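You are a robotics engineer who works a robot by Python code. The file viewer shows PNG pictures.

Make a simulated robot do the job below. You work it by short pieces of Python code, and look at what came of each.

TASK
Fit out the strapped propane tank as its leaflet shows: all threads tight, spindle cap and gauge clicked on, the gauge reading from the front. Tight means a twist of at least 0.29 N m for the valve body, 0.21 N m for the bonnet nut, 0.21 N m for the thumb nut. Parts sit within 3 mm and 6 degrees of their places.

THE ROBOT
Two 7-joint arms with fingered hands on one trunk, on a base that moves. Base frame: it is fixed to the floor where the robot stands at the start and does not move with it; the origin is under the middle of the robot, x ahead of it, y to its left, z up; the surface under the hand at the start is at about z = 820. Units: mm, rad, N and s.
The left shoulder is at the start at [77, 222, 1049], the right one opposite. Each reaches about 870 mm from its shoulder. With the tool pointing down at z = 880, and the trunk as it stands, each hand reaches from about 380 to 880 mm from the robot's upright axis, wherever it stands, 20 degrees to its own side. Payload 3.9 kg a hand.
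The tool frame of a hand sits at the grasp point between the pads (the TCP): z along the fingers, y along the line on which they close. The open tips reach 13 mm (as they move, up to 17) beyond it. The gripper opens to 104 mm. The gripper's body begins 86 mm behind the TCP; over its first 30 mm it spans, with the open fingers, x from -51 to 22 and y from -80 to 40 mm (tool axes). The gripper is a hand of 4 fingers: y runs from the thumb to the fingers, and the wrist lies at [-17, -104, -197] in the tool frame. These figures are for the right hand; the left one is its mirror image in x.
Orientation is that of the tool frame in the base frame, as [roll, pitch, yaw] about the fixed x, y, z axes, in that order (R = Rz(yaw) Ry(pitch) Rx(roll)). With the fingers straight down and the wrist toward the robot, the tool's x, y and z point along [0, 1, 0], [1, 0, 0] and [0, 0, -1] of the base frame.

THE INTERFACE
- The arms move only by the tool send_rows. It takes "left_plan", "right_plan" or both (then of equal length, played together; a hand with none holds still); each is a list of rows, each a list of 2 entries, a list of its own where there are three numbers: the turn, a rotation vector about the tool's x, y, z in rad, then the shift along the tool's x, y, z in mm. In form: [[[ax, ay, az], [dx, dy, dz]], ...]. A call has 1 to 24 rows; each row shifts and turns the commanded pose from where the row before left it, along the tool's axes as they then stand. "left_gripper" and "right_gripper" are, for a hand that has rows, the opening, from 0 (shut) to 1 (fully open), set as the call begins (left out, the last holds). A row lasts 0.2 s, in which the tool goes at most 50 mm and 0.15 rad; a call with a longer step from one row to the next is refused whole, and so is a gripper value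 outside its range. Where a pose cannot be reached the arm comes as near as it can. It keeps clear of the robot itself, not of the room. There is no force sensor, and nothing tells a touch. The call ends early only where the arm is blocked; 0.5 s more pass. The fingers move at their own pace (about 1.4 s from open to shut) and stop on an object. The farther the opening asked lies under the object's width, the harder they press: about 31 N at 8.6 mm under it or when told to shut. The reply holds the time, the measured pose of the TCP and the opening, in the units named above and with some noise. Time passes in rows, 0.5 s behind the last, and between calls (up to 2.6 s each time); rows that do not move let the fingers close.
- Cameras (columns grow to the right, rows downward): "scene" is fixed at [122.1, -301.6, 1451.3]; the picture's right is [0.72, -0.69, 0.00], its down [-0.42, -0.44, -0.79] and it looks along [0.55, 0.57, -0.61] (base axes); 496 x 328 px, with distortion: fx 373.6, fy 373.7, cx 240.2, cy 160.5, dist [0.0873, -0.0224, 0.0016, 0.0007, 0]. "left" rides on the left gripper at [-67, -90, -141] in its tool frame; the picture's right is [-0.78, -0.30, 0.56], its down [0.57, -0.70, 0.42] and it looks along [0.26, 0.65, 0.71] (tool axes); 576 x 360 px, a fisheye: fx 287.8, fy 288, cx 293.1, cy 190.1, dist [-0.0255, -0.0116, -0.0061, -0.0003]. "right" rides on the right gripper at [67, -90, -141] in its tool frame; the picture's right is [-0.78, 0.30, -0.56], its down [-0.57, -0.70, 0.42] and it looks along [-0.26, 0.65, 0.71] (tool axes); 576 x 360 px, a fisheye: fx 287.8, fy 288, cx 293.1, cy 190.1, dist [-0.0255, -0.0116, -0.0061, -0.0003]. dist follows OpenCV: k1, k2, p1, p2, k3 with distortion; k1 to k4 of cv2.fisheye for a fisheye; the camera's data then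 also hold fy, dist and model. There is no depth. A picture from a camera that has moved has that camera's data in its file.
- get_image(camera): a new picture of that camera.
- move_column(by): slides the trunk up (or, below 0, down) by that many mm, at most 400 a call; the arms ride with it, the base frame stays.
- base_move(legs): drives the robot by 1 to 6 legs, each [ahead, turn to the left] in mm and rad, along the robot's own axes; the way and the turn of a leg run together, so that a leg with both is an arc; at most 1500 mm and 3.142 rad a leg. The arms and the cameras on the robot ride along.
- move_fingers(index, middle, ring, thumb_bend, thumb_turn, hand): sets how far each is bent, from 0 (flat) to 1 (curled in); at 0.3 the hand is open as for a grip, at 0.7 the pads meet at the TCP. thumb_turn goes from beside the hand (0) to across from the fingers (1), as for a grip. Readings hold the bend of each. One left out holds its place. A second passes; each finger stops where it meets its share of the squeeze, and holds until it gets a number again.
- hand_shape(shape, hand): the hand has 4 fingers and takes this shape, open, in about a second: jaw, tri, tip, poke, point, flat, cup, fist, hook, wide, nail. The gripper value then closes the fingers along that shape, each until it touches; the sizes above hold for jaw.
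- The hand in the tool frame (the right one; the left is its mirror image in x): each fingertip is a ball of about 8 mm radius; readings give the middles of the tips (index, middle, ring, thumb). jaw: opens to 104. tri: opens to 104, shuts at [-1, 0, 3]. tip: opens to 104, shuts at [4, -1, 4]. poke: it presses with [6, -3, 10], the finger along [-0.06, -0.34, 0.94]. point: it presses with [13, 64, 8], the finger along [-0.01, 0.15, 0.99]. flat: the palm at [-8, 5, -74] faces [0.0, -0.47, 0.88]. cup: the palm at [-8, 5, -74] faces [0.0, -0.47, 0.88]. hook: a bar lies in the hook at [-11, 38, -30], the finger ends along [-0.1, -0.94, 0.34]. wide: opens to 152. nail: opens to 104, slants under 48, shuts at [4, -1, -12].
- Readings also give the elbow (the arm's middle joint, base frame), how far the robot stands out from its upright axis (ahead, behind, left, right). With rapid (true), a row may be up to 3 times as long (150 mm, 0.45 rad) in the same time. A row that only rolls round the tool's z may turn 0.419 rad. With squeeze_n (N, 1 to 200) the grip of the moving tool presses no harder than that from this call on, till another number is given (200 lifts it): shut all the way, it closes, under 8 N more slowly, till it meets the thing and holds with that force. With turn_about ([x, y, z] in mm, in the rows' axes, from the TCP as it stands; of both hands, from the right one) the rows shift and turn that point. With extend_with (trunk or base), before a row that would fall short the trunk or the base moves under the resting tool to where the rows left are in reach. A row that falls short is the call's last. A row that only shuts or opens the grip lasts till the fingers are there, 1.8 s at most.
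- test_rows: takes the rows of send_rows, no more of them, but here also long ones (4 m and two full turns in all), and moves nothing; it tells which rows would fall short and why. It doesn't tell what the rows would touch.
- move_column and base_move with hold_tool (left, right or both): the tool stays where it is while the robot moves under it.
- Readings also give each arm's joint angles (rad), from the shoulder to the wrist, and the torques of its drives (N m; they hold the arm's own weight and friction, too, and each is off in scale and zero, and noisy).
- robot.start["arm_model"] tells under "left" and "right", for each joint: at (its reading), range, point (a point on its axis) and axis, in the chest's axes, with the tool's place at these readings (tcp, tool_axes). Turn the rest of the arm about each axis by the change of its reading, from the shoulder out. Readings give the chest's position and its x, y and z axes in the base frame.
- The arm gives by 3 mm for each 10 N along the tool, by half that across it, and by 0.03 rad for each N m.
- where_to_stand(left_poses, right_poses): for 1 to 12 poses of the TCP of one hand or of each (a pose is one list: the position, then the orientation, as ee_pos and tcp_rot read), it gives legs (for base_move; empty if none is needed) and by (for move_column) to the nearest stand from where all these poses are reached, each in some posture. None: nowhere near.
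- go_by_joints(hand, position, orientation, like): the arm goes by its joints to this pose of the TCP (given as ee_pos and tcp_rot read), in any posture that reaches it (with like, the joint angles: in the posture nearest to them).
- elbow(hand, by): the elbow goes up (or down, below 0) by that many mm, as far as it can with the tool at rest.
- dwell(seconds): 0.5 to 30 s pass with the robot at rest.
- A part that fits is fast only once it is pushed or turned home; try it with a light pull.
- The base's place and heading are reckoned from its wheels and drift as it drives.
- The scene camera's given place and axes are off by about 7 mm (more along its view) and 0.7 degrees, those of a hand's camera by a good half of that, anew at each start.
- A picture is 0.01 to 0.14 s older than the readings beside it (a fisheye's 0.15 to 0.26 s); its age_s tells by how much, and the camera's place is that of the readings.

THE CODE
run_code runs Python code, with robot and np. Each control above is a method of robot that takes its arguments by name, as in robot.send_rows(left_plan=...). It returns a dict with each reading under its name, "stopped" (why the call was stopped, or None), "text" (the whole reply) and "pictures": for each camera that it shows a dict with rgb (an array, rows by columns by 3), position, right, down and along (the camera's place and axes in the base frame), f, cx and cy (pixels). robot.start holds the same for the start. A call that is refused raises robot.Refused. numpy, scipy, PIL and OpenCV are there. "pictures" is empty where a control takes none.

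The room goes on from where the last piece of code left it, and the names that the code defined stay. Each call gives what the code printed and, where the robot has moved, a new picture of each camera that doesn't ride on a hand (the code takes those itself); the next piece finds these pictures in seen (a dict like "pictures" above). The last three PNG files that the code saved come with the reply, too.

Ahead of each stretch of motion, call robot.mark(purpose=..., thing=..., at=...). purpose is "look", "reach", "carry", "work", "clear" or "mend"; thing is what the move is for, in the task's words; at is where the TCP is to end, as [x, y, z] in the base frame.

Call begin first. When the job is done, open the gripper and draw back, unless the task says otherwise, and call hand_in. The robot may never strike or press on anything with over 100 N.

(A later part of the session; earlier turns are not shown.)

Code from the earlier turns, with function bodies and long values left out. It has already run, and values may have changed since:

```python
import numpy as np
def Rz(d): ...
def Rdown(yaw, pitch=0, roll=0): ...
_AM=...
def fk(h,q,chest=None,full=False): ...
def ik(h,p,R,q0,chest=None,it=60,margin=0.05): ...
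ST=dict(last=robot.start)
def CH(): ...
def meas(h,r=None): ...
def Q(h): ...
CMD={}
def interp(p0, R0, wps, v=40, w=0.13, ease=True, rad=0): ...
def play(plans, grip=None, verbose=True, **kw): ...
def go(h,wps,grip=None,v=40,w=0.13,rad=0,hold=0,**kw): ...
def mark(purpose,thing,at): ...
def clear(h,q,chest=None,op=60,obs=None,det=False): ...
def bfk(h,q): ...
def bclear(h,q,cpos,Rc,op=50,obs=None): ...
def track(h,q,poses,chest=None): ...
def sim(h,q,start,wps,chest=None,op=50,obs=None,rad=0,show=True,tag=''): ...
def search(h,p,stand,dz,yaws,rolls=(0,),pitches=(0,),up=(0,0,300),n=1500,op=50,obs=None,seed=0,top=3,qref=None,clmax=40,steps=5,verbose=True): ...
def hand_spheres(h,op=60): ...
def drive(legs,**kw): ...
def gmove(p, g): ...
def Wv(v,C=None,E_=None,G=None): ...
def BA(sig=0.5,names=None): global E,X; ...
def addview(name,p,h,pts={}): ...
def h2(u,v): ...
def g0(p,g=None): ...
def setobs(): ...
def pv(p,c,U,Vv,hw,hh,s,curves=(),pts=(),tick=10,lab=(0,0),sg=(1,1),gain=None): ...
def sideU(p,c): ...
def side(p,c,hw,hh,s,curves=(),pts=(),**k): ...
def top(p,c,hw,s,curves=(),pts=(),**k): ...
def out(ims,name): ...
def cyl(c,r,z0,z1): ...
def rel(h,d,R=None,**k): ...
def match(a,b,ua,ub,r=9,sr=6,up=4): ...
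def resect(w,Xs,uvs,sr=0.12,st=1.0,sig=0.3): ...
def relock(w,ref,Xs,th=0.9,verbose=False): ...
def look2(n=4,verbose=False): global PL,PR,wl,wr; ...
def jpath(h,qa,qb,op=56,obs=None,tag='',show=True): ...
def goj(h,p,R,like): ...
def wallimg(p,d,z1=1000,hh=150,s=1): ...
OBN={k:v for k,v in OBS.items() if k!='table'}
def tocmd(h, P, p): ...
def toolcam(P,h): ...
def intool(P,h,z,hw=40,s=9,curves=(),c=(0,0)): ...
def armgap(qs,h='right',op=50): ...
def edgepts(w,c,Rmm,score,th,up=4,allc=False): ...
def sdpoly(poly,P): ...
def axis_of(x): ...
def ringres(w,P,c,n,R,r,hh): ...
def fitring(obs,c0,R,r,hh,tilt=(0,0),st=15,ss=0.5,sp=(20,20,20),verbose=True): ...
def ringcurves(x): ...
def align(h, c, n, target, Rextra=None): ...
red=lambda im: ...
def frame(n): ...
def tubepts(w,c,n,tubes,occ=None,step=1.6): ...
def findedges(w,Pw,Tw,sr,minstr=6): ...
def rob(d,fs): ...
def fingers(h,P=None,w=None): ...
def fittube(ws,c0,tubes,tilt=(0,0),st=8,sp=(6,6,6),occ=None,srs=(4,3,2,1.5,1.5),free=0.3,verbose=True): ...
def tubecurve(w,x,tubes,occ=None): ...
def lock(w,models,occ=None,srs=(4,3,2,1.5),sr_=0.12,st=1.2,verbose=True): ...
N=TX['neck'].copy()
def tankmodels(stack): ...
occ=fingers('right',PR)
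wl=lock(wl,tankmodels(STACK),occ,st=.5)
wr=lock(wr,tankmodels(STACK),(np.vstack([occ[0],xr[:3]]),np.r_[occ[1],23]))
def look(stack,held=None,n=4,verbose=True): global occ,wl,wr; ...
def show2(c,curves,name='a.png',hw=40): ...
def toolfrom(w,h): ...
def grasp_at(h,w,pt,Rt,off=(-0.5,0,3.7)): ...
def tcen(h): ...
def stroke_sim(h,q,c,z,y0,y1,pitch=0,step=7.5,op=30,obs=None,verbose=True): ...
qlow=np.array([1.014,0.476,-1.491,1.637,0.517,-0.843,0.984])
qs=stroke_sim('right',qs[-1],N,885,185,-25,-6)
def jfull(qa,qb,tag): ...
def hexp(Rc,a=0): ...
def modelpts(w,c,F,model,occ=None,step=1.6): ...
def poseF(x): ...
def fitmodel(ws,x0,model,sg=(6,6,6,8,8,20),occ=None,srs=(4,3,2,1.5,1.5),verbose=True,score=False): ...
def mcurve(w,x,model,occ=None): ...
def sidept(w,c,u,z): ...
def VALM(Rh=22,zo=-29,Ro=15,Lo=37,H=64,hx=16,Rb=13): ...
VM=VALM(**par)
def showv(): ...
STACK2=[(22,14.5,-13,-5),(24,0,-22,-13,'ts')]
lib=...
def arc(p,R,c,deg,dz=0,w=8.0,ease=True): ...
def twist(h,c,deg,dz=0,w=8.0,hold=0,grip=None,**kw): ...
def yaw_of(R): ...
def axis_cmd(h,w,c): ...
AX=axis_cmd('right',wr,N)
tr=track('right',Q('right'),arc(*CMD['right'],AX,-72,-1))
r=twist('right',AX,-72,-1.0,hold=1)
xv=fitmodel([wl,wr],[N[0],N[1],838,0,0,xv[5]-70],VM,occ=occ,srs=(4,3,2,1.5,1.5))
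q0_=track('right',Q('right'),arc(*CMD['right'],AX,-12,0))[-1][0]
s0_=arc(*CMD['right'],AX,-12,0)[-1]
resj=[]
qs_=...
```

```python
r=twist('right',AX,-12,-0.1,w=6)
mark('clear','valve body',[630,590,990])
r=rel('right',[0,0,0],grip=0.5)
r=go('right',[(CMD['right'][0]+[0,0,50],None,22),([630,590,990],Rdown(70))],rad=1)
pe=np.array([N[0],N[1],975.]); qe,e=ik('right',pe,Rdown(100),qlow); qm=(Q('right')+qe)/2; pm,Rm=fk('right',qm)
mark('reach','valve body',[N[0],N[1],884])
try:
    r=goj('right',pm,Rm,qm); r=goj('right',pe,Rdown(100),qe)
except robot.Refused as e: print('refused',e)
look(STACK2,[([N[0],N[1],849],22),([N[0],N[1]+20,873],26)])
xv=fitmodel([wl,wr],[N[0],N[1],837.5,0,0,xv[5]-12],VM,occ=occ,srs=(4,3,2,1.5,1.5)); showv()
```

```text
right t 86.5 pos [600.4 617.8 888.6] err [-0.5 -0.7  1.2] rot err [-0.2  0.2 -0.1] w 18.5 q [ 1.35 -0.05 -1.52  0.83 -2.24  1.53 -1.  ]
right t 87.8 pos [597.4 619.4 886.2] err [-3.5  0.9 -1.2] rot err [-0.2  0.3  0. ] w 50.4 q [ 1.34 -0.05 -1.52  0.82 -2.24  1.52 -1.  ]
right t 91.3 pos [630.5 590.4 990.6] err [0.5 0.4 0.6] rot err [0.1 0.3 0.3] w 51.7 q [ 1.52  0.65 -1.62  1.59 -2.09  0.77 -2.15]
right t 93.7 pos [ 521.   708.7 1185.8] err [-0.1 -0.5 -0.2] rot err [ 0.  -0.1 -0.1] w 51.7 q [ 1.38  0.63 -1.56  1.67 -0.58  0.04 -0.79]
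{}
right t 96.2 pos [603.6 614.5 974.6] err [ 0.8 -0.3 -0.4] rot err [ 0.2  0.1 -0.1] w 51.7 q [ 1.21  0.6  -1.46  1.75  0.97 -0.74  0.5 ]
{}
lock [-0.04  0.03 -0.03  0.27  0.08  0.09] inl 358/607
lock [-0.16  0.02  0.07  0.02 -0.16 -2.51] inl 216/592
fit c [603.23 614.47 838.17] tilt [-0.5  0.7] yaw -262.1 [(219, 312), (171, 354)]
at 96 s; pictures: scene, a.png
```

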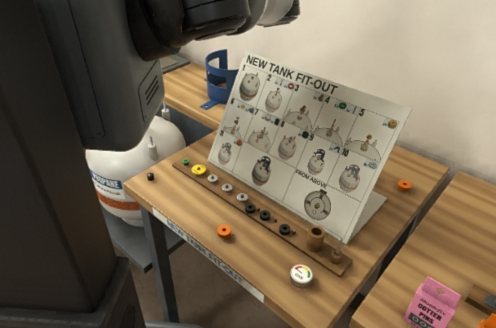

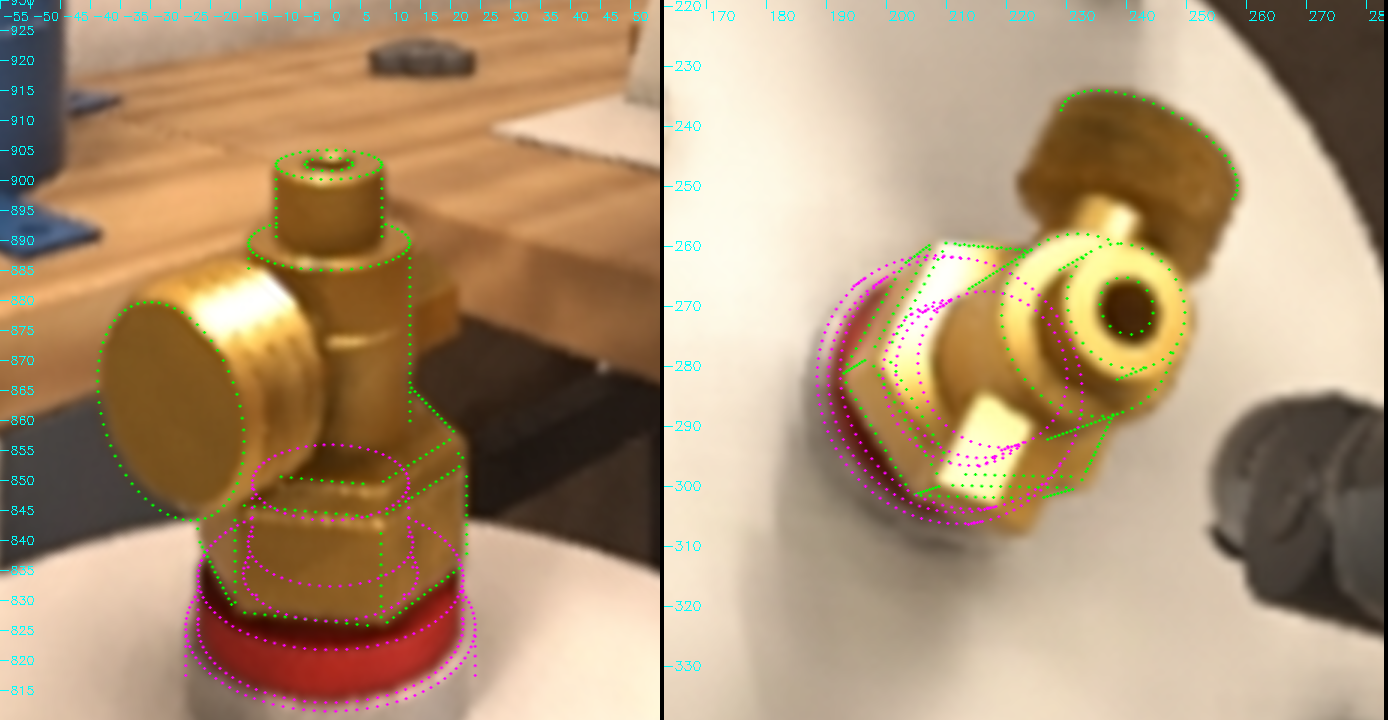

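```python
AX=axis_cmd('right',wr,N); print(AX-N)
AX=N+(AX-N)*0.5
def overaxis(ax,yaw,ztip,off=(-0.5,0,3.7),pitch=0):
    R=Rdown(yaw,pitch); return np.array([ax[0],ax[1],ztip])-R@np.array(off),R
pa,Ra=overaxis(AX,182,882)
wp=[(pa+[0,0,42],Ra),(pa,Ra,14)]
q1,s1=sim('right',Q('right'),CMD['right'],wp,obs=OBN); print(armgap(q1))
tr=track('right',q1,arc(pa,Ra,AX,-178,-1)); qs_=np.array([a for a,e in tr]); print(max(e for a,e in tr),armgap(qs_).min(),np.abs(np.diff(qs_,axis=0)).max())
r=go('right',wp,grip=0.46)
r=rel('right',[0,0,0],grip=0.0,squeeze_n=20); print(r['right_fingertips'],tcen('right'))
mark('work','valve body',CMD['right'][0])
r=twist('right',AX,-178,-1.5,hold=1); print(r['right_fingertips'],r['right_joint torques'])
look(STACK2,[([N[0],N[1],849],22),([N[0],N[1]-20,873],26)])
xv=fitmodel([wl,wr],[N[0],N[1],836.5,0,0,xv[5]-175],VM,occ=occ,srs=(4,3,2,1.5,1.5)); showv()
```

```text
[ 0.02121364  1.39355744 -2.05987303]
 err 0.040 lim 0.24(j2) clear 64 at 16/16 {'tank': (65, 20)} q [ 1.19 -0.12 -0.95  0.49  1.58 -1.51 -1.83] elb [ 585.  317. 1203.] dq 0.27
[60.43376147]
0.6012170731084848 -2.2341291617163 1.0983156581358107
right t 99.6 pos [602.  615.3 902.7] err [-0.8  0.3 17. ] rot err [-0.   0.4  0.1] w 47.9 q [ 1.25 -0.14 -0.94  0.41  1.62 -1.54 -1.85]
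right t 101.7 pos [601.8 615.3 903. ] err [-1.   0.3 17.3] rot err [-0.   0.3  0.1] w 13.9 q [ 1.25 -0.14 -0.93  0.41  1.61 -1.54 -1.85]
[[8.1, 12.7, 3.9], [-11.0, 15.0, 4.4], [-31.0, -6.7, -55.8], [-0.6, -14.5, 1.7]] (array([-3. ,  1.2]), 15.9, array([3.9, 4.4, 1.7]))
right t 107.2 pos [601.7 615.6 903.5] err [-1.1 -0.3 19.3] rot err [ 0.  -0.6 -0. ] w 10.1 q [ 0.74 -0.1  -1.14  1.19 -0.01 -1.72  1.83]
[[7.8, 10.8, 4.0], [-10.2, 14.2, 4.6], [-30.7, -5.0, -64.2], [-1.2, -15.3, 2.9]] [8.59, -4.42, 3.89, 4.09, -0.44, -0.57, -0.01]
lock [-0.06  0.03 -0.05  0.31  0.14  0.12] inl 385/611
lock [ 0.07  0.03  0.1   0.   -0.92 -0.65] inl 176/593
fit c [604.23 613.33 836.4 ] tilt [0.6 0.6] yaw -433.0 [(180, 282), (94, 220)]
at 107 s; pictures: scene, a.png
```

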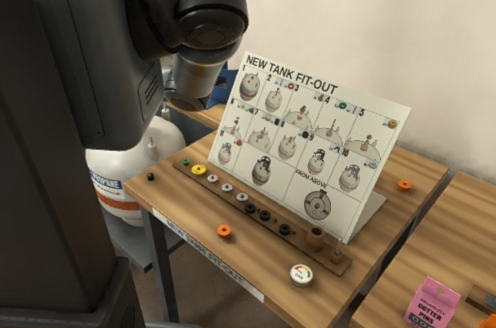

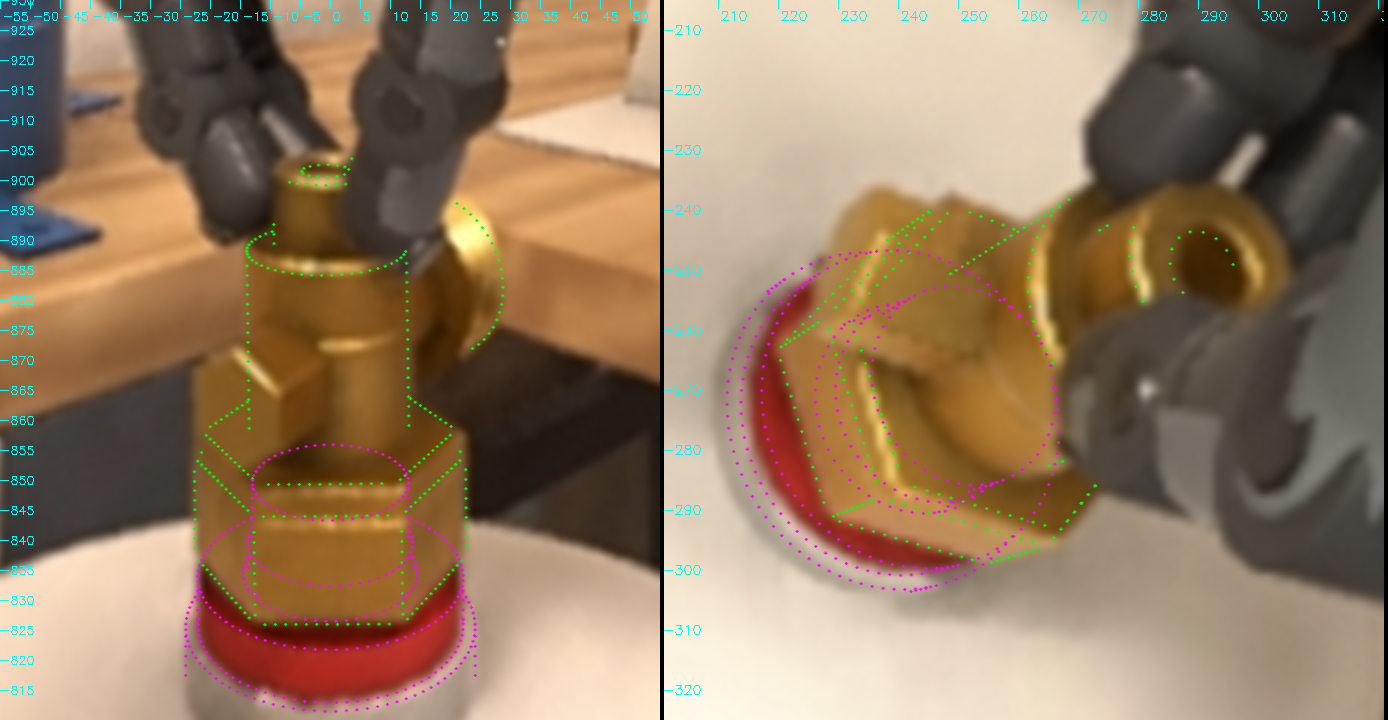

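```python
lib=r'''
def check(h,poses,q=None,op=40,obs=None,mingap=12,mincl=5,verbose=True):
    q=Q(h) if q is None else q; tr=track(h,q,poses); qs=np.array([a for a,e in tr]); e=max(e for a,e in tr); m=_AM[h]
    lim=np.minimum(qs-m['rng'][:,0],m['rng'][:,1]-qs); cl=bclear(h,qs,*CH(),op,obs or OBN); g=armgap(qs,h); dq=np.abs(np.diff(np.vstack([q,qs]),axis=0)).max()
    ok=e<3e-3 and lim.min()>0.06 and cl.min()>mincl and g.min()>mingap and qs[:,3].min()>0.3 and dq<0.45
    if verbose or not ok: print('OK ' if ok else 'BAD','e %.3f lim %.2f(j%d) cl %d@%d gap %d dq %.2f q4min %.2f q6min %.2f'%(e,lim.min(),lim.min(0).argmin()+1,cl.min(),cl.argmin(),g.min(),dq,qs[:,3].min(),np.abs(qs[:,5]).min()),qs[-1].round(2),clear(h,qs[cl.argmin()],None,op,obs or OBN,True) if cl.min()<25 else '')
    return ok,qs[-1]
def safe(h,ps,grip=None,hold=0,tol=5,op=40,obs=None,mingap=12,mincl=5,**kw):
    ok,_=check(h,ps,op=op,obs=obs,mingap=mingap,mincl=mincl,verbose=False); assert ok,'path refused by my check'
    r=play({h:list(ps)+[ps[-1]]*hold},{h:grip},**kw)
    assert not r['stopped'] and np.linalg.norm(meas(h)[0]-CMD[h][0])<tol,'the hand is not where it should be'
    return r
def path(h,wps,start=None,**k): return interp(*(start or CMD[h]),wps,**k)
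'''
open('lib22.py','w').write(lib); exec(lib)
print(ST['last']['text'][-500:])
CMD['right']=(np.array([CMD['right'][0][0]-0.5,CMD['right'][0][1],902.0]),CMD['right'][1])
for pitch in (-6,-10):
  for y0 in (160,168):
    pa,Ra=overaxis(AX,y0,881,pitch=pitch); pb,Rb=overaxis(AX,y0-90,912,pitch=pitch/2)
    ps=path('right',[(CMD['right'][0]+[0,0,10],None,10),(pb,Rb),(pa+[0,0,30],Ra),(pa,Ra,12)]); ok,q1=check('right',ps); check('right',arc(pa,Ra,AX,-160,-1),q1)
```

```text
]
right_joint angles: [0.74, -0.098, -1.138, 1.187, -0.007, -1.719, 1.826]
right_joint torques: [8.59, -4.42, 3.89, 4.09, -0.44, -0.57, -0.01]
right_elbow: [556.5, 247.7, 1099.8]
right joints allow a turn about the tool's z of: [0.175, -2.967]
trunk travel left (down, up): [-760.0, 180.0]
robot x, y, heading: [259.0, 196.9, 0.668]
stands out: [659.0, 235.0, 468.0, 294.0]
chest position: [257.1, 197.6, 1306.8]
chest axes: [[0.7859, 0.6183, 0.0], [-0.6183, 0.7859, -0.0005], [-0.0003, 0.0004, 1.0]]
OK  e 0.000 lim 0.28(j6) cl 60@25 gap 39 dq 0.19 q4min 0.99 q6min 0.90 [ 1.13  0.15 -1.21  0.99  1.64 -1.19 -1.25] 
OK  e 0.000 lim 0.33(j2) cl 59@20 gap 36 dq 0.22 q4min 1.04 q6min 0.83 [ 0.8  -0.07 -1.16  1.14  0.19 -1.68  1.91] 
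OK  e 0.001 lim 0.28(j6) cl 60@26 gap 39 dq 0.19 q4min 0.88 q6min 0.89 [ 1.16  0.09 -1.2   0.88  1.69 -1.27 -1.42] 
OK  e 0.000 lim 0.38(j6) cl 59@20 gap 36 dq 0.23 q4min 0.94 q6min 0.82 [ 0.8  -0.01 -1.2   1.22  0.21 -1.62  1.82] 
OK  e 0.000 lim 0.28(j6) cl 58@25 gap 35 dq 0.17 q4min 1.02 q6min 0.98 [ 1.13  0.14 -1.21  1.02  1.56 -1.2  -1.18] 
OK  e 0.000 lim 0.34(j6) cl 57@20 gap 32 dq 0.20 q4min 1.06 q6min 0.93 [ 0.82 -0.05 -1.14  1.16  0.27 -1.66  1.9 ] 
OK  e 0.000 lim 0.28(j6) cl 58@26 gap 36 dq 0.18 q4min 0.93 q6min 0.96 [ 1.16  0.09 -1.21  0.93  1.6  -1.26 -1.35] 
OK  e 0.000 lim 0.40(j6) cl 57@20 gap 32 dq 0.20 q4min 0.97 q6min 0.92 [ 0.82  0.01 -1.18  1.23  0.3  -1.61  1.81]
at 107 s; pictures: none, as the robot has not moved
```

```python
r=rel('right',[0,0,0],grip=0.46)
pa,Ra=overaxis(AX,165,881,pitch=-6); pb,Rb=overaxis(AX,75,912,pitch=-3)
r=safe('right',path('right',[(CMD['right'][0]+[0,0,10],None,10),(pb,Rb),(pa+[0,0,30],Ra),(pa,Ra,12)],w=0.145))
r=rel('right',[0,0,0],grip=0.0,squeeze_n=31); print(r['right_fingertips'],tcen('right'),r['right_joint torques'])
def vstate(dy):
    global xv
    look(STACK2,[([N[0],N[1],849],22),([N[0],N[1],873],30)],verbose=False)
    cands=[fitmodel([wl,wr],[N[0],N[1],835.8,0,0,xv[5]+d],VM,sg=(1,1,2,1,1,20),occ=occ,srs=(3,2,1.5,1.5),score=True,verbose=False) for d in dy]
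    xv=max(cands,key=lambda a:a[1])[0]; print('valve',xv.round(1),'hand yaw %.1f (cmd %.1f)'%(yaw_of(toolfrom(wr,'right')[1]),yaw_of(CMD['right'][1])),ST['last']['right_joint torques'],ST['last']['right_fingertips']); showv()
vstate([0,-8])
```

```text
right t 108.9 pos [601.4 615.7 901.4] err [-0.9 -0.2 -0.6] rot err [-0.3 -0.2  0.1] w 48.3 q [ 0.74 -0.1  -1.14  1.19  0.   -1.72  1.82]
right t 114.1 pos [601.9 614.5 886.1] err [-0.4 -0.6  1.4] rot err [ 0.2  0.  -0.1] w 48.3 q [ 1.18  0.13 -1.26  0.93  1.74 -1.2  -1.36]
right t 116.5 pos [602.8 614.4 885.5] err [ 0.5 -0.7  0.8] rot err [ 0.2  0.2 -0.1] w 22.2 q [ 1.18  0.13 -1.26  0.92  1.74 -1.2  -1.36]
[[7.9, 19.2, 3.7], [-10.7, 22.7, 3.0], [-29.8, -7.4, -62.0], [-0.8, -16.6, 2.5]] (array([-4.7,  3.3]), 20.3, array([3.7, 3. , 2.5])) [16.7, 0.07, 7.99, 2.77, -0.07, 0.46, 0.07]
valve [ 6.028e+02  6.150e+02  8.378e+02 -1.200e+00  2.000e-01 -4.344e+02] hand yaw 164.8 (cmd 165.0) [16.7, 0.07, 7.99, 2.77, -0.07, 0.46, 0.07] [[7.9, 19.2, 3.7], [-10.7, 22.7, 3.0], [-29.8, -7.4, -62.0], [-0.8, -16.6, 2.5]]
at 117 s; pictures: scene, a.png
```

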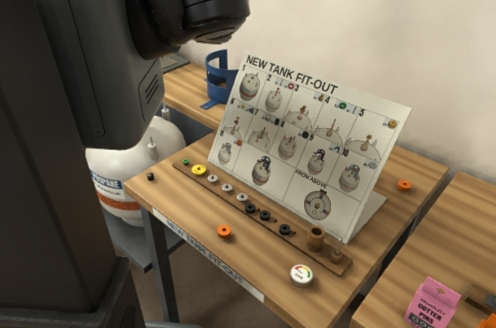

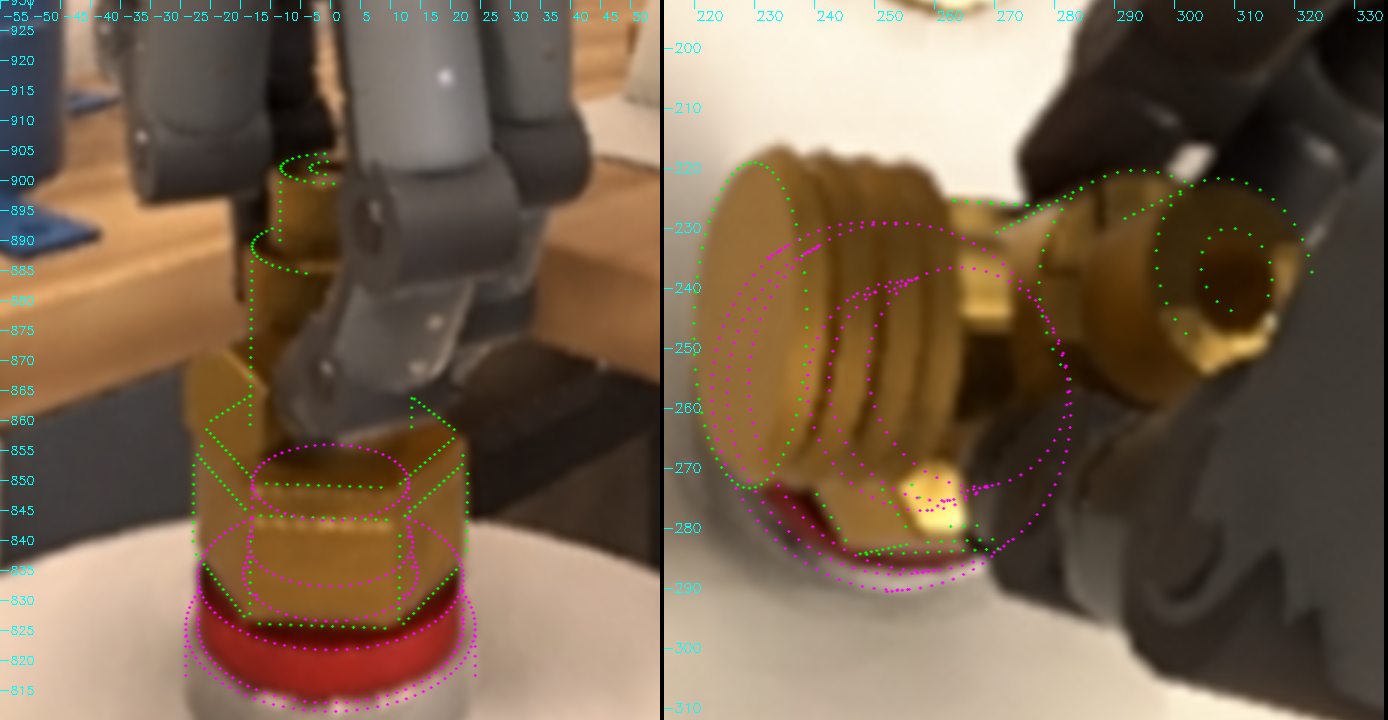

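```python
np.set_printoptions(suppress=True)
def vstate(dy):
    global xv
    look(STACK2,[([N[0],N[1],849],22),([N[0],N[1],873],30)],verbose=False)
    cands=[fitmodel([wl,wr],[N[0],N[1],xv[2],0,0,xv[5]+d],VM,sg=(.05,.05,2,.05,.05,20),occ=occ,srs=(3,2,1.5,1.5),score=True,verbose=False) for d in dy]
    xv=max(cands,key=lambda a:a[1])[0]; print('valve',xv.round(1),'hand yaw %.1f (cmd %.1f)'%(yaw_of(toolfrom(wr,'right')[1]),yaw_of(CMD['right'][1])),ST['last']['right_joint torques'],ST['last']['right_fingertips']); showv()
vstate([0])
r=safe('right',arc(*CMD['right'],AX,-100,-0.8),hold=1)
vstate([-100,-92,-84,-76])
```

```text
valve [ 602.8  614.8  837.6   -0.     0.  -435.4] hand yaw 164.8 (cmd 165.0) [16.7, 0.07, 7.99, 2.77, -0.07, 0.46, 0.07] [[7.9, 19.2, 3.7], [-10.7, 22.7, 3.0], [-29.8, -7.4, -62.0], [-0.8, -16.6, 2.5]]
right t 119.7 pos [600.9 614.9 884.2] err [-1.6 -1.1  0.3] rot err [ 0.3 -0.3 -0.1] w 20.9 q [ 0.92  0.34 -1.39  1.52  0.48 -1.07  1.1 ]
valve [ 602.8  614.8  836.9    0.     0.  -539.4] hand yaw 64.9 (cmd 65.0) [14.56, -0.57, 10.35, 3.03, -2.21, 0.81, 0.23] [[8.8, 16.5, 2.7], [-10.6, 18.6, 3.0], [-29.8, -3.5, -63.9], [0.7, -17.7, 1.4]]
at 120 s; pictures: scene, a.png
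```

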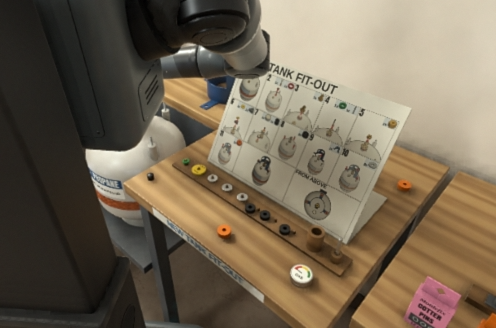

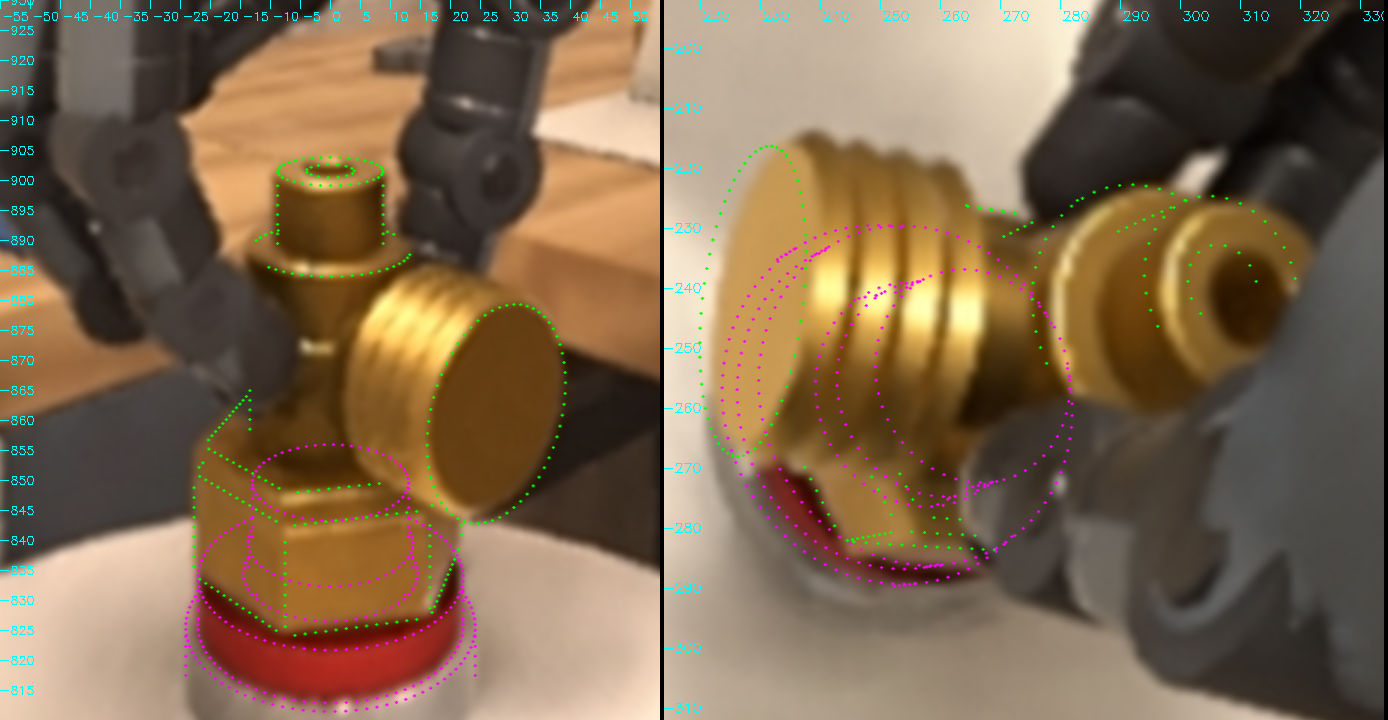

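```python
r=safe('right',arc(*CMD['right'],AX,-58,-0.3,w=6),hold=1)
vstate([-58,-50,-40,-30,-20,-10])
```

```text
right t 122.1 pos [601.3 616.7 883.4] err [-1.8  0.7 -0.2] rot err [ 0.2 -0.4  0.3] w 20.6 q [ 0.85  0.01 -1.25  1.23  0.28 -1.62  1.88]
valve [ 602.8  614.8  836.9    0.     0.  -598. ] hand yaw 7.7 (cmd 7.0) [12.78, -2.64, 6.41, 4.22, -1.95, 0.26, 0.26] [[8.8, 16.5, 2.7], [-10.6, 18.6, 3.0], [-29.8, -3.5, -63.9], [-0.7, -17.3, 1.4]]
at 122 s; pictures: scene, a.png
```

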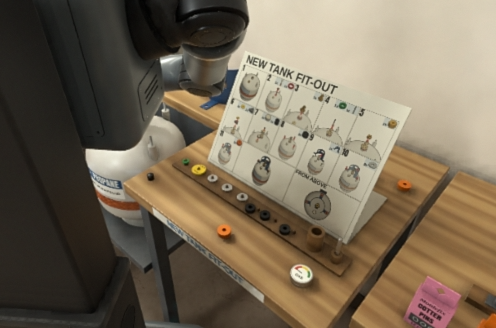

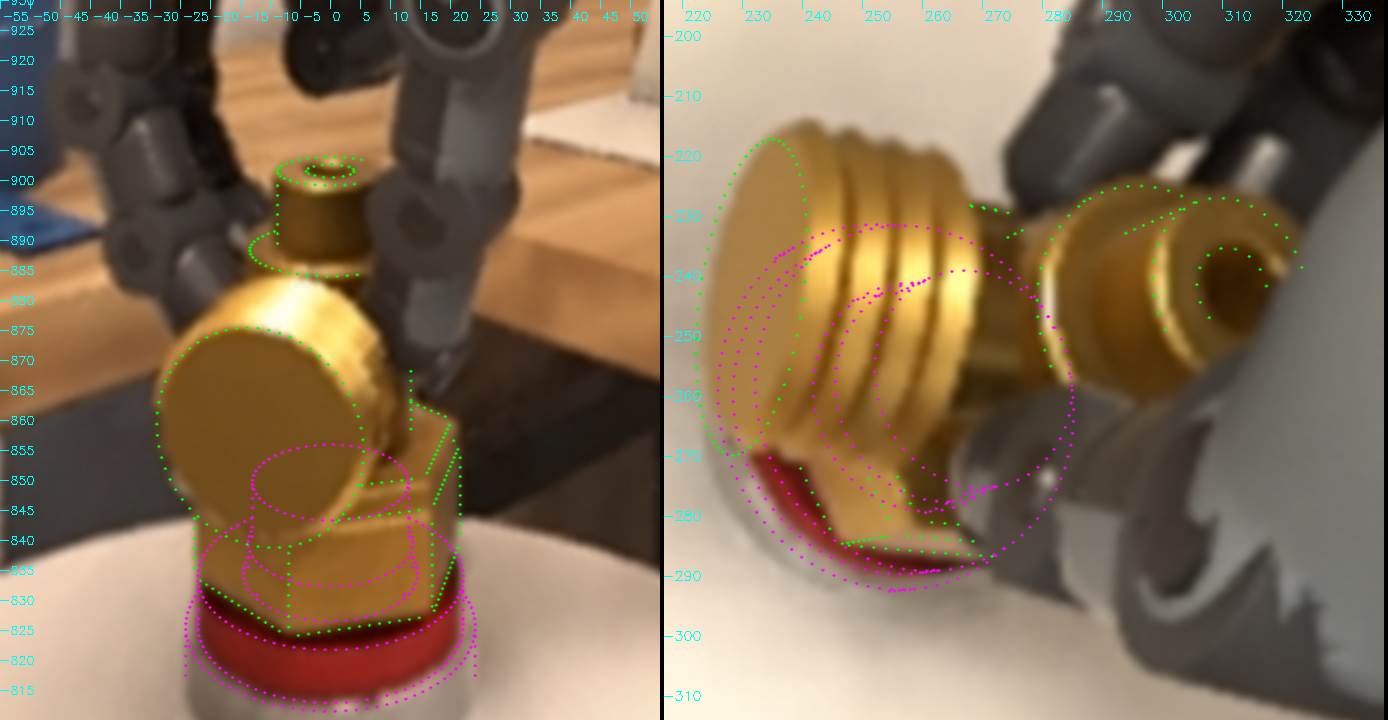

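```python
ps=arc(*CMD['right'],AX,-13,0,w=7); ok,q1=check('right',ps)
pa,Ra=overaxis(AX,171,899.3,pitch=-5); pb,Rb=overaxis(AX,75,914,pitch=-4)
ps2=path('right',[(ps[-1][0]+[0,0,28],None,14),(pb,Rb),(pa+[0,0,12],Ra),(pa,Ra,8)],start=ps[-1],w=0.145); ok2,q2=check('right',ps2,q1)
ps3=arc(pa,Ra,AX,-177,-0.8); ok3,q3=check('right',ps3,q2)
assert ok and ok2 and ok3
r=safe('right',ps)
r=rel('right',[0,0,0],grip=0.44)
r=safe('right',ps2)
r=rel('right',[0,0,0],grip=0.0,squeeze_n=18); print(r['right_fingertips'],tcen('right'))
r=safe('right',ps3,hold=1)
vstate([-190,-182,-174,-160,-140,-120])
```

```text
OK  e 0.000 lim 0.30(j6) cl 59@1 gap 30 dq 0.08 q4min 1.10 q6min 1.66 [ 0.86 -0.08 -1.2   1.1   0.29 -1.7   2.03] 
OK  e 0.001 lim 0.25(j6) cl 66@0 gap 33 dq 0.24 q4min 0.87 q6min 0.78 [ 1.23  0.11 -1.26  0.87  1.81 -1.28 -1.48] 
OK  e 0.000 lim 0.27(j6) cl 78@13 gap 36 dq 0.25 q4min 0.93 q6min 0.70 [ 0.95 -0.03 -1.27  1.18  0.41 -1.74  2.1 ] 
right t 123.0 pos [601.5 616.3 883.4] err [-1.7  0.4 -0.2] rot err [ 0.1 -0.1  0.2] w 20.9 q [ 0.92 -0.04 -1.28  1.14  0.4  -1.7   2.1 ]
right t 125.0 pos [604.5 615.8 883. ] err [ 1.3 -0.1 -0.6] rot err [-0.1  0.1  0.3] w 44.9 q [ 0.92 -0.04 -1.28  1.13  0.4  -1.69  2.1 ]
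right t 131.2 pos [602.4 616.1 902.6] err [-0.   1.1 -0.4] rot err [ 0.  -0.3  0.1] w 44.9 q [ 1.25  0.12 -1.3   0.88  1.85 -1.25 -1.47]
right t 133.3 pos [604.2 614.  903.3] err [ 1.8 -1.   0.3] rot err [ 0.2  0.1 -0.2] w 12.9 q [ 1.25  0.12 -1.3   0.88  1.85 -1.26 -1.47]
[[7.9, 13.6, 4.0], [-10.9, 12.2, 1.0], [-30.5, -7.1, -58.8], [-0.7, -12.8, 2.3]] (array([-0.7,  1.8]), 14.6, array([4. , 1. , 2.3]))
right t 139.1 pos [602.3 613.9 903.9] err [-0.9 -2.   1.7] rot err [ 0.1 -0.2  0.1] w 11.2 q [ 0.98 -0.   -1.32  1.21  0.47 -1.74  2.14]
valve [ 602.8  614.8  836.5   -0.     0.  -787.5] hand yaw -5.7 (cmd -6.0) [13.2, -1.03, 7.5, 2.4, -2.49, 0.79, 0.38] [[8.3, 13.1, 3.7], [-10.9, 12.0, 0.6], [-29.6, -5.5, -64.5], [0.9, -14.1, 2.6]]
at 139 s; pictures: scene, a.png
```

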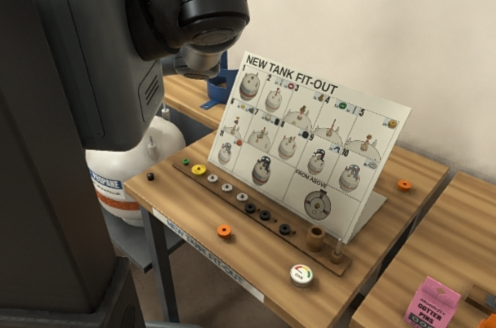

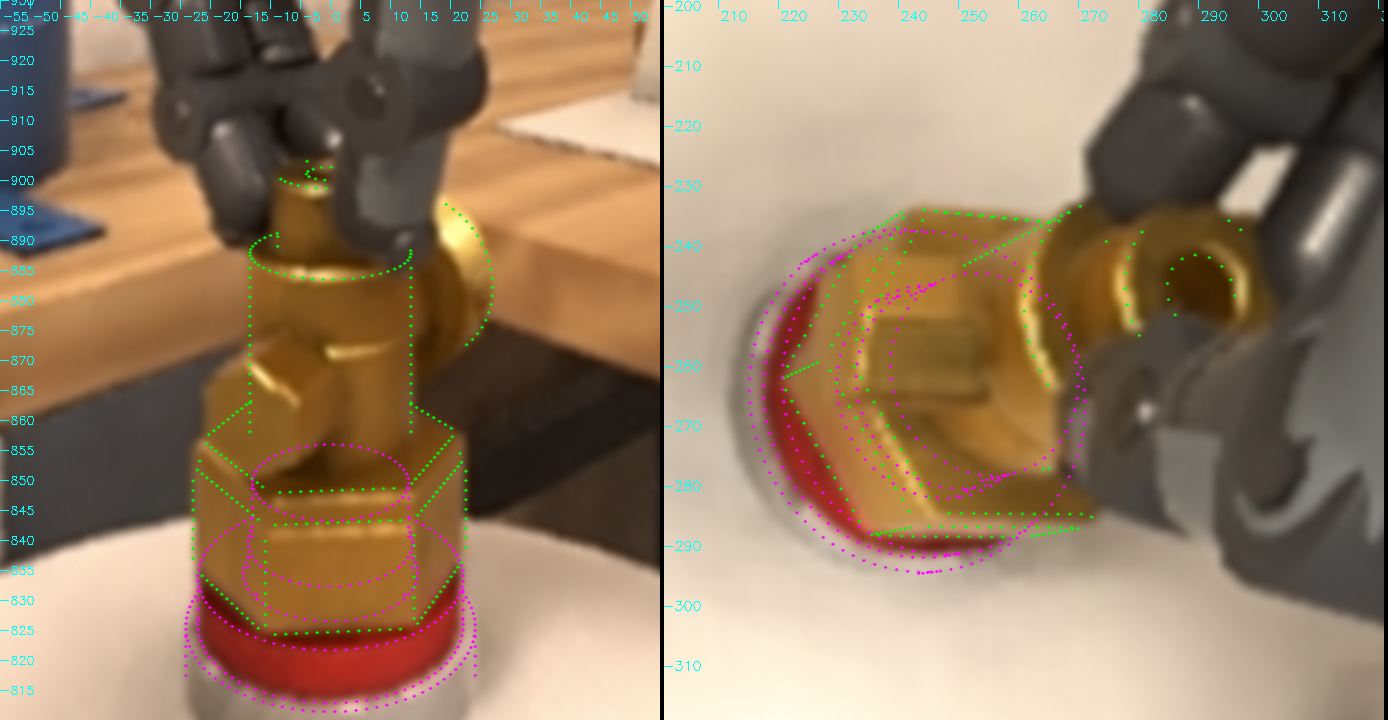

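```python
pa,Ra=overaxis(AX,169,880.5,pitch=-7); pb,Rb=overaxis(AX,75,912,pitch=-5)
ps2=path('right',[(CMD['right'][0]+[0,0,10],None,10),(pb,Rb),(pa+[0,0,28],Ra),(pa,Ra,12)],w=0.145); ok2,q2=check('right',ps2)
ps3=arc(pa,Ra,AX,-100,-0.5); ok3,q3=check('right',ps3,q2); assert ok2 and ok3
r=rel('right',[0,0,0],grip=0.46)
r=safe('right',ps2)
r=rel('right',[0,0,0],grip=0.0,squeeze_n=31); print(r['right_fingertips'],tcen('right'),r['right_joint torques'])
r=safe('right',ps3,hold=1)
vstate([-102,-94,-84,-70,-55,-40,-25])
```

```text
OK  e 0.001 lim 0.26(j6) cl 59@25 gap 37 dq 0.26 q4min 0.85 q6min 0.68 [ 1.26  0.1  -1.37  0.85  1.87 -1.2  -1.45] 
OK  e 0.000 lim 0.53(j2) cl 59@13 gap 35 dq 0.28 q4min 0.91 q6min 0.58 [ 1.17  0.39 -1.63  1.52  0.67 -0.9   1.2 ] 
right t 140.7 pos [603.7 617.  903. ] err [0.5 1.1 0.8] rot err [ 0.1 -0.1  0.1] w 47.8 q [ 0.98 -0.01 -1.32  1.2   0.47 -1.74  2.14]
right t 146.6 pos [602.2 616.5 884.5] err [-0.1  1.5  0.3] rot err [ 0.   0.  -0.2] w 48.3 q [ 1.24  0.1  -1.35  0.86  1.84 -1.2  -1.44]
right t 148.5 pos [601.9 616.2 884.4] err [-0.4  1.2  0.2] rot err [ 0.1  0.3 -0.1] w 22.3 q [ 1.24  0.1  -1.35  0.86  1.84 -1.2  -1.45]
[[7.8, 17.7, 5.3], [-10.4, 24.3, 3.0], [-30.3, -7.3, -58.4], [-0.9, -17.8, 1.6]] (array([-7.9,  2.7]), 21.7, array([5.3, 3. , 1.6])) [15.99, 2.31, 6.99, 0.59, -0.73, 0.1, -0.03]
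right t 151.7 pos [601.4 615.  884.1] err [-1.1 -1.1  0.4] rot err [ 0.4 -0.5  0.1] w 20.3 q [ 1.1   0.39 -1.57  1.52  0.62 -0.94  1.16]
valve [ 602.8  614.8  835.9    0.     0.  -884.6] hand yaw 69.4 (cmd 69.0) [15.48, -0.3, 11.47, 2.93, -2.03, 1.2, 0.37] [[7.5, 15.7, 3.8], [-10.8, 22.8, 3.0], [-30.1, -4.8, -64.1], [-1.4, -19.7, 1.9]]
at 152 s; pictures: scene, a.png
```

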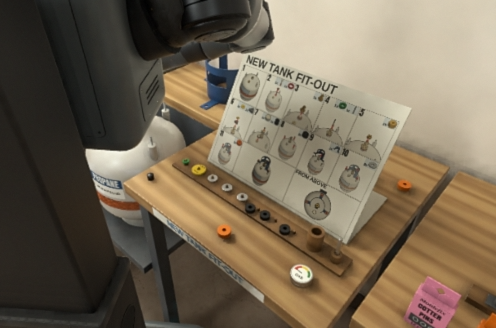

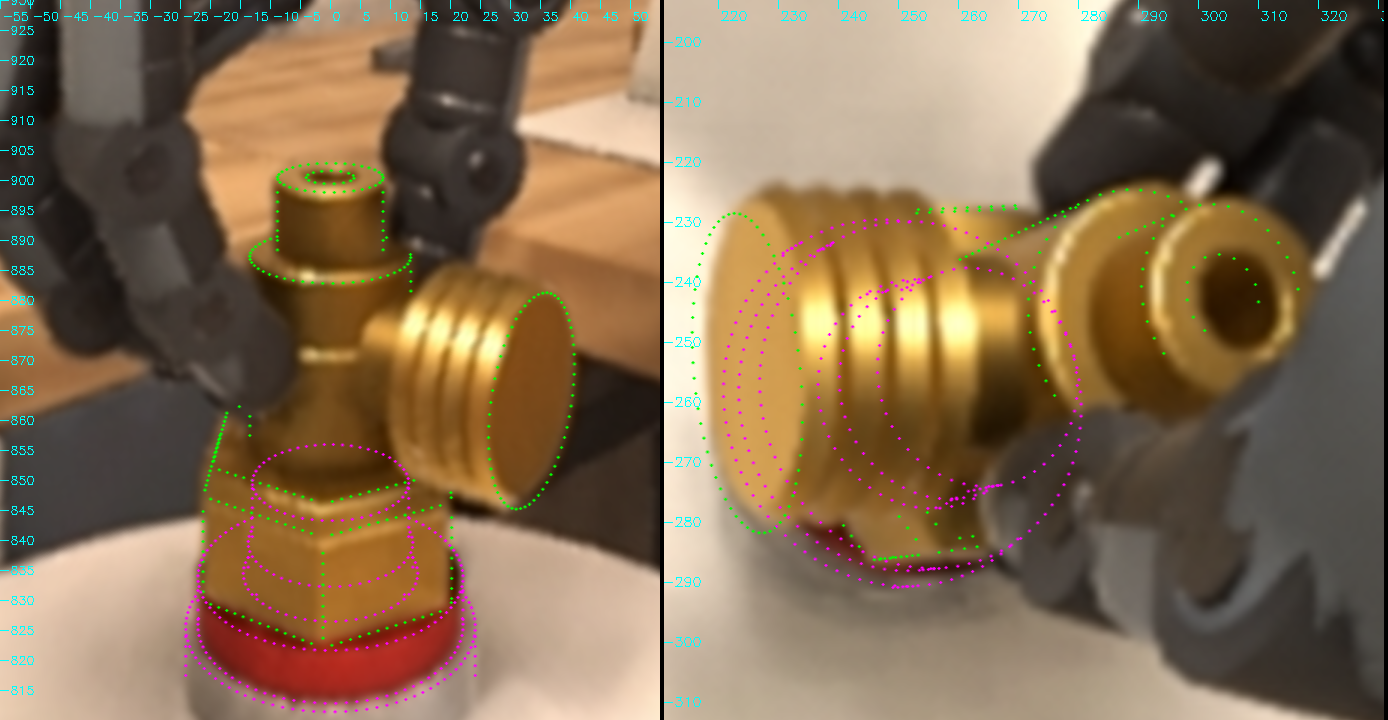

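```python
r=safe('right',arc(*CMD['right'],AX,-25,0,w=5),hold=1)
vstate([-25,-18,-10,-3])
```

```text
right t 153.1 pos [601.6 614.5 884. ] err [-1.2 -1.6  0.3] rot err [ 0.6 -0.3  0.2] w 19.9 q [ 1.05  0.3  -1.52  1.48  0.52 -1.21  1.55]
valve [ 602.8  614.8  836.     0.     0.  -911.2] hand yaw 44.3 (cmd 44.0) [14.81, -2.19, 10.81, 3.11, -2.16, 1.08, 0.44] [[7.5, 15.7, 3.8], [-10.8, 22.8, 3.0], [-30.1, -4.8, -64.1], [-1.4, -19.7, 1.9]]
at 153 s; pictures: scene, a.png
```

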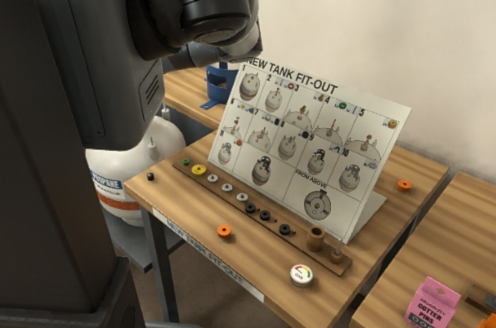

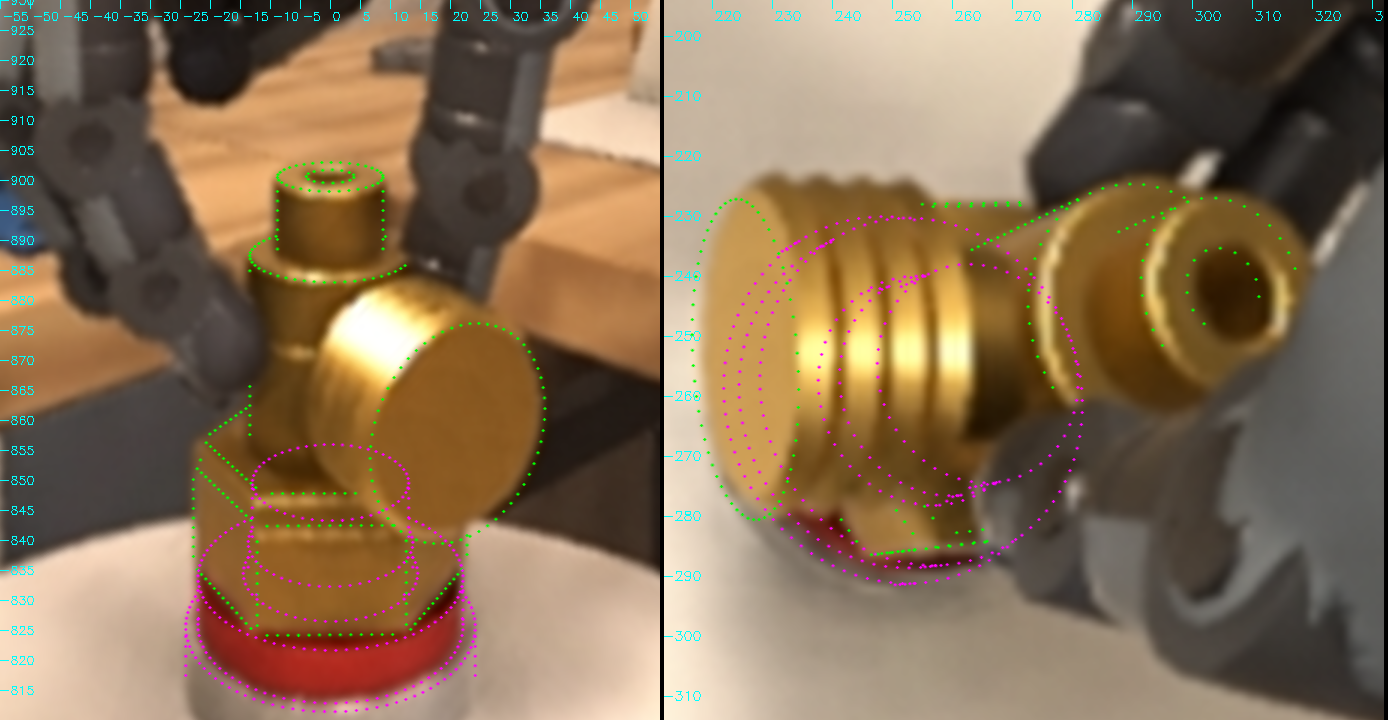

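```python
r=safe('right',arc(*CMD['right'],AX,-25,0,w=5),hold=1)
vstate([-25,-18,-10,-3])
```

```text
right t 154.6 pos [603.7 613.7 883.8] err [ 0.6 -2.4  0.1] rot err [ 0.3 -0.5  0.4] w 19.9 q [ 1.02  0.16 -1.47  1.36  0.51 -1.46  1.88]
valve [ 602.8  614.8  836.1    0.     0.  -936.7] hand yaw 19.5 (cmd 19.0) [16.29, -2.56, 10.08, 3.0, -2.68, 1.21, 0.55] [[7.5, 15.7, 3.8], [-10.5, 22.1, 2.6], [-30.1, -4.8, -64.1], [0.0, -19.2, 2.1]]
at 155 s; pictures: scene, a.png
```

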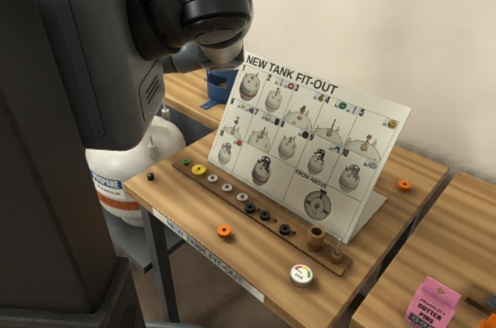

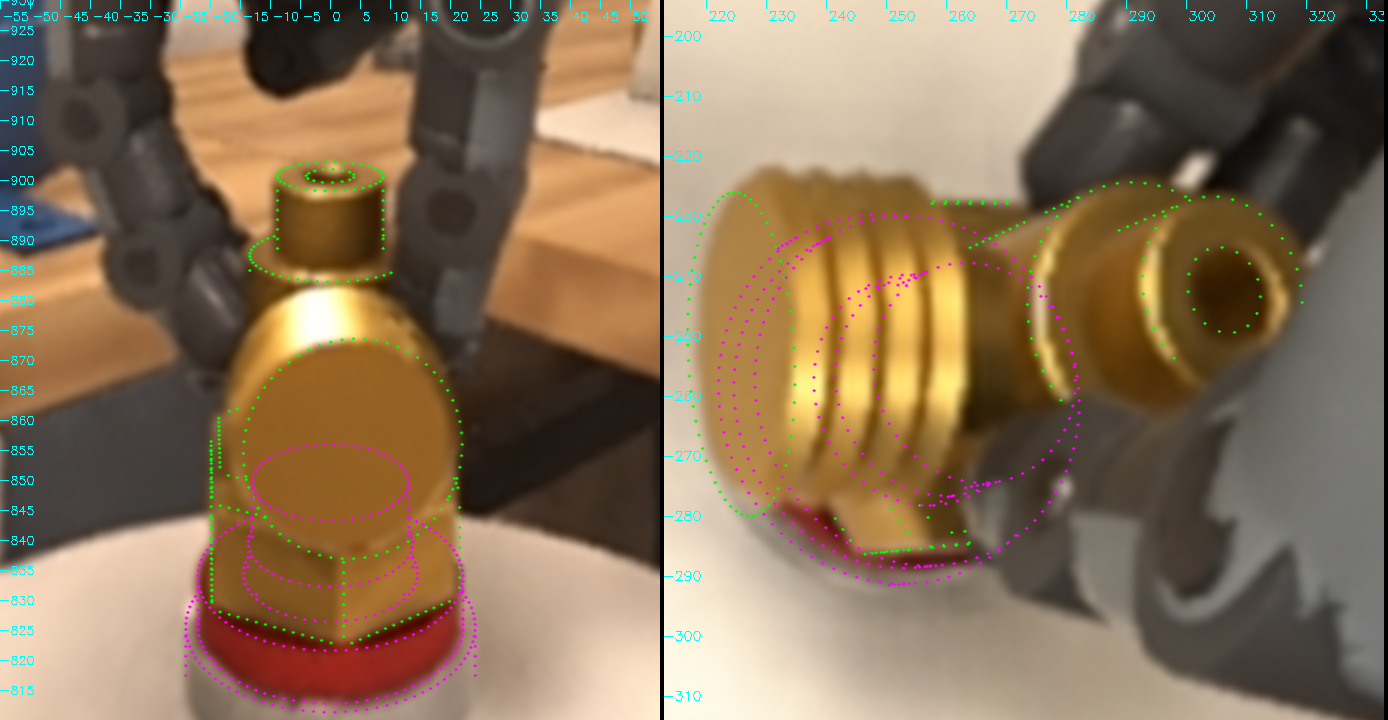

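```python
lib=r'''
def wrench(h,t_load,t_free,about):
    p,R,P,A=fk(h,Q(h),None,True); J=np.c_[np.cross(A,(np.array(about,float)-P)/1000),A]
    sg=np.array([.8,.8,.5,.4,.15,.12,.06]); d=np.array(t_load)-np.array(t_free)
    pri=np.diag(1/np.array([30,30,30,.5,.5,3.])); M=np.vstack([J/sg[:,None],pri]); w_=np.linalg.lstsq(M,np.r_[d/sg,np.zeros(6)],rcond=None)[0]
    return w_.round(2),np.sqrt(np.diag(np.linalg.inv(M.T@M))).round(2)
'''
open('lib23.py','w').write(lib); exec(lib)
r=safe('right',arc(*CMD['right'],AX,-25,0,w=5),hold=1); t1=r['right_joint torques']
vstate([-25,-18,-10,-3]); z_l=fitmodel([wl],xv,VM,sg=(.05,.05,2,.05,.05,20),occ=occ,srs=(2,1.5,1.5))
```

```text
right t 156.1 pos [603.3 613.7 883.7] err [ 0.  -2.2  0. ] rot err [-0.  -0.7  0.1] w 19.9 q [ 0.99  0.   -1.37  1.17  0.53 -1.66  2.17]
valve [ 602.8  614.7  836.     0.    -0.  -962.4] hand yaw -5.6 (cmd -6.0) [16.02, -3.0, 8.74, 3.48, -3.06, 1.04, 0.54] [[7.5, 15.7, 3.8], [-10.5, 22.1, 2.6], [-30.1, -4.8, -64.1], [-0.6, -19.0, 2.1]]
fit c [602.79 614.74 835.55] tilt [ 0. -0.] yaw -964.7 [(140, 248)]
at 156 s; pictures: scene, a.png
```

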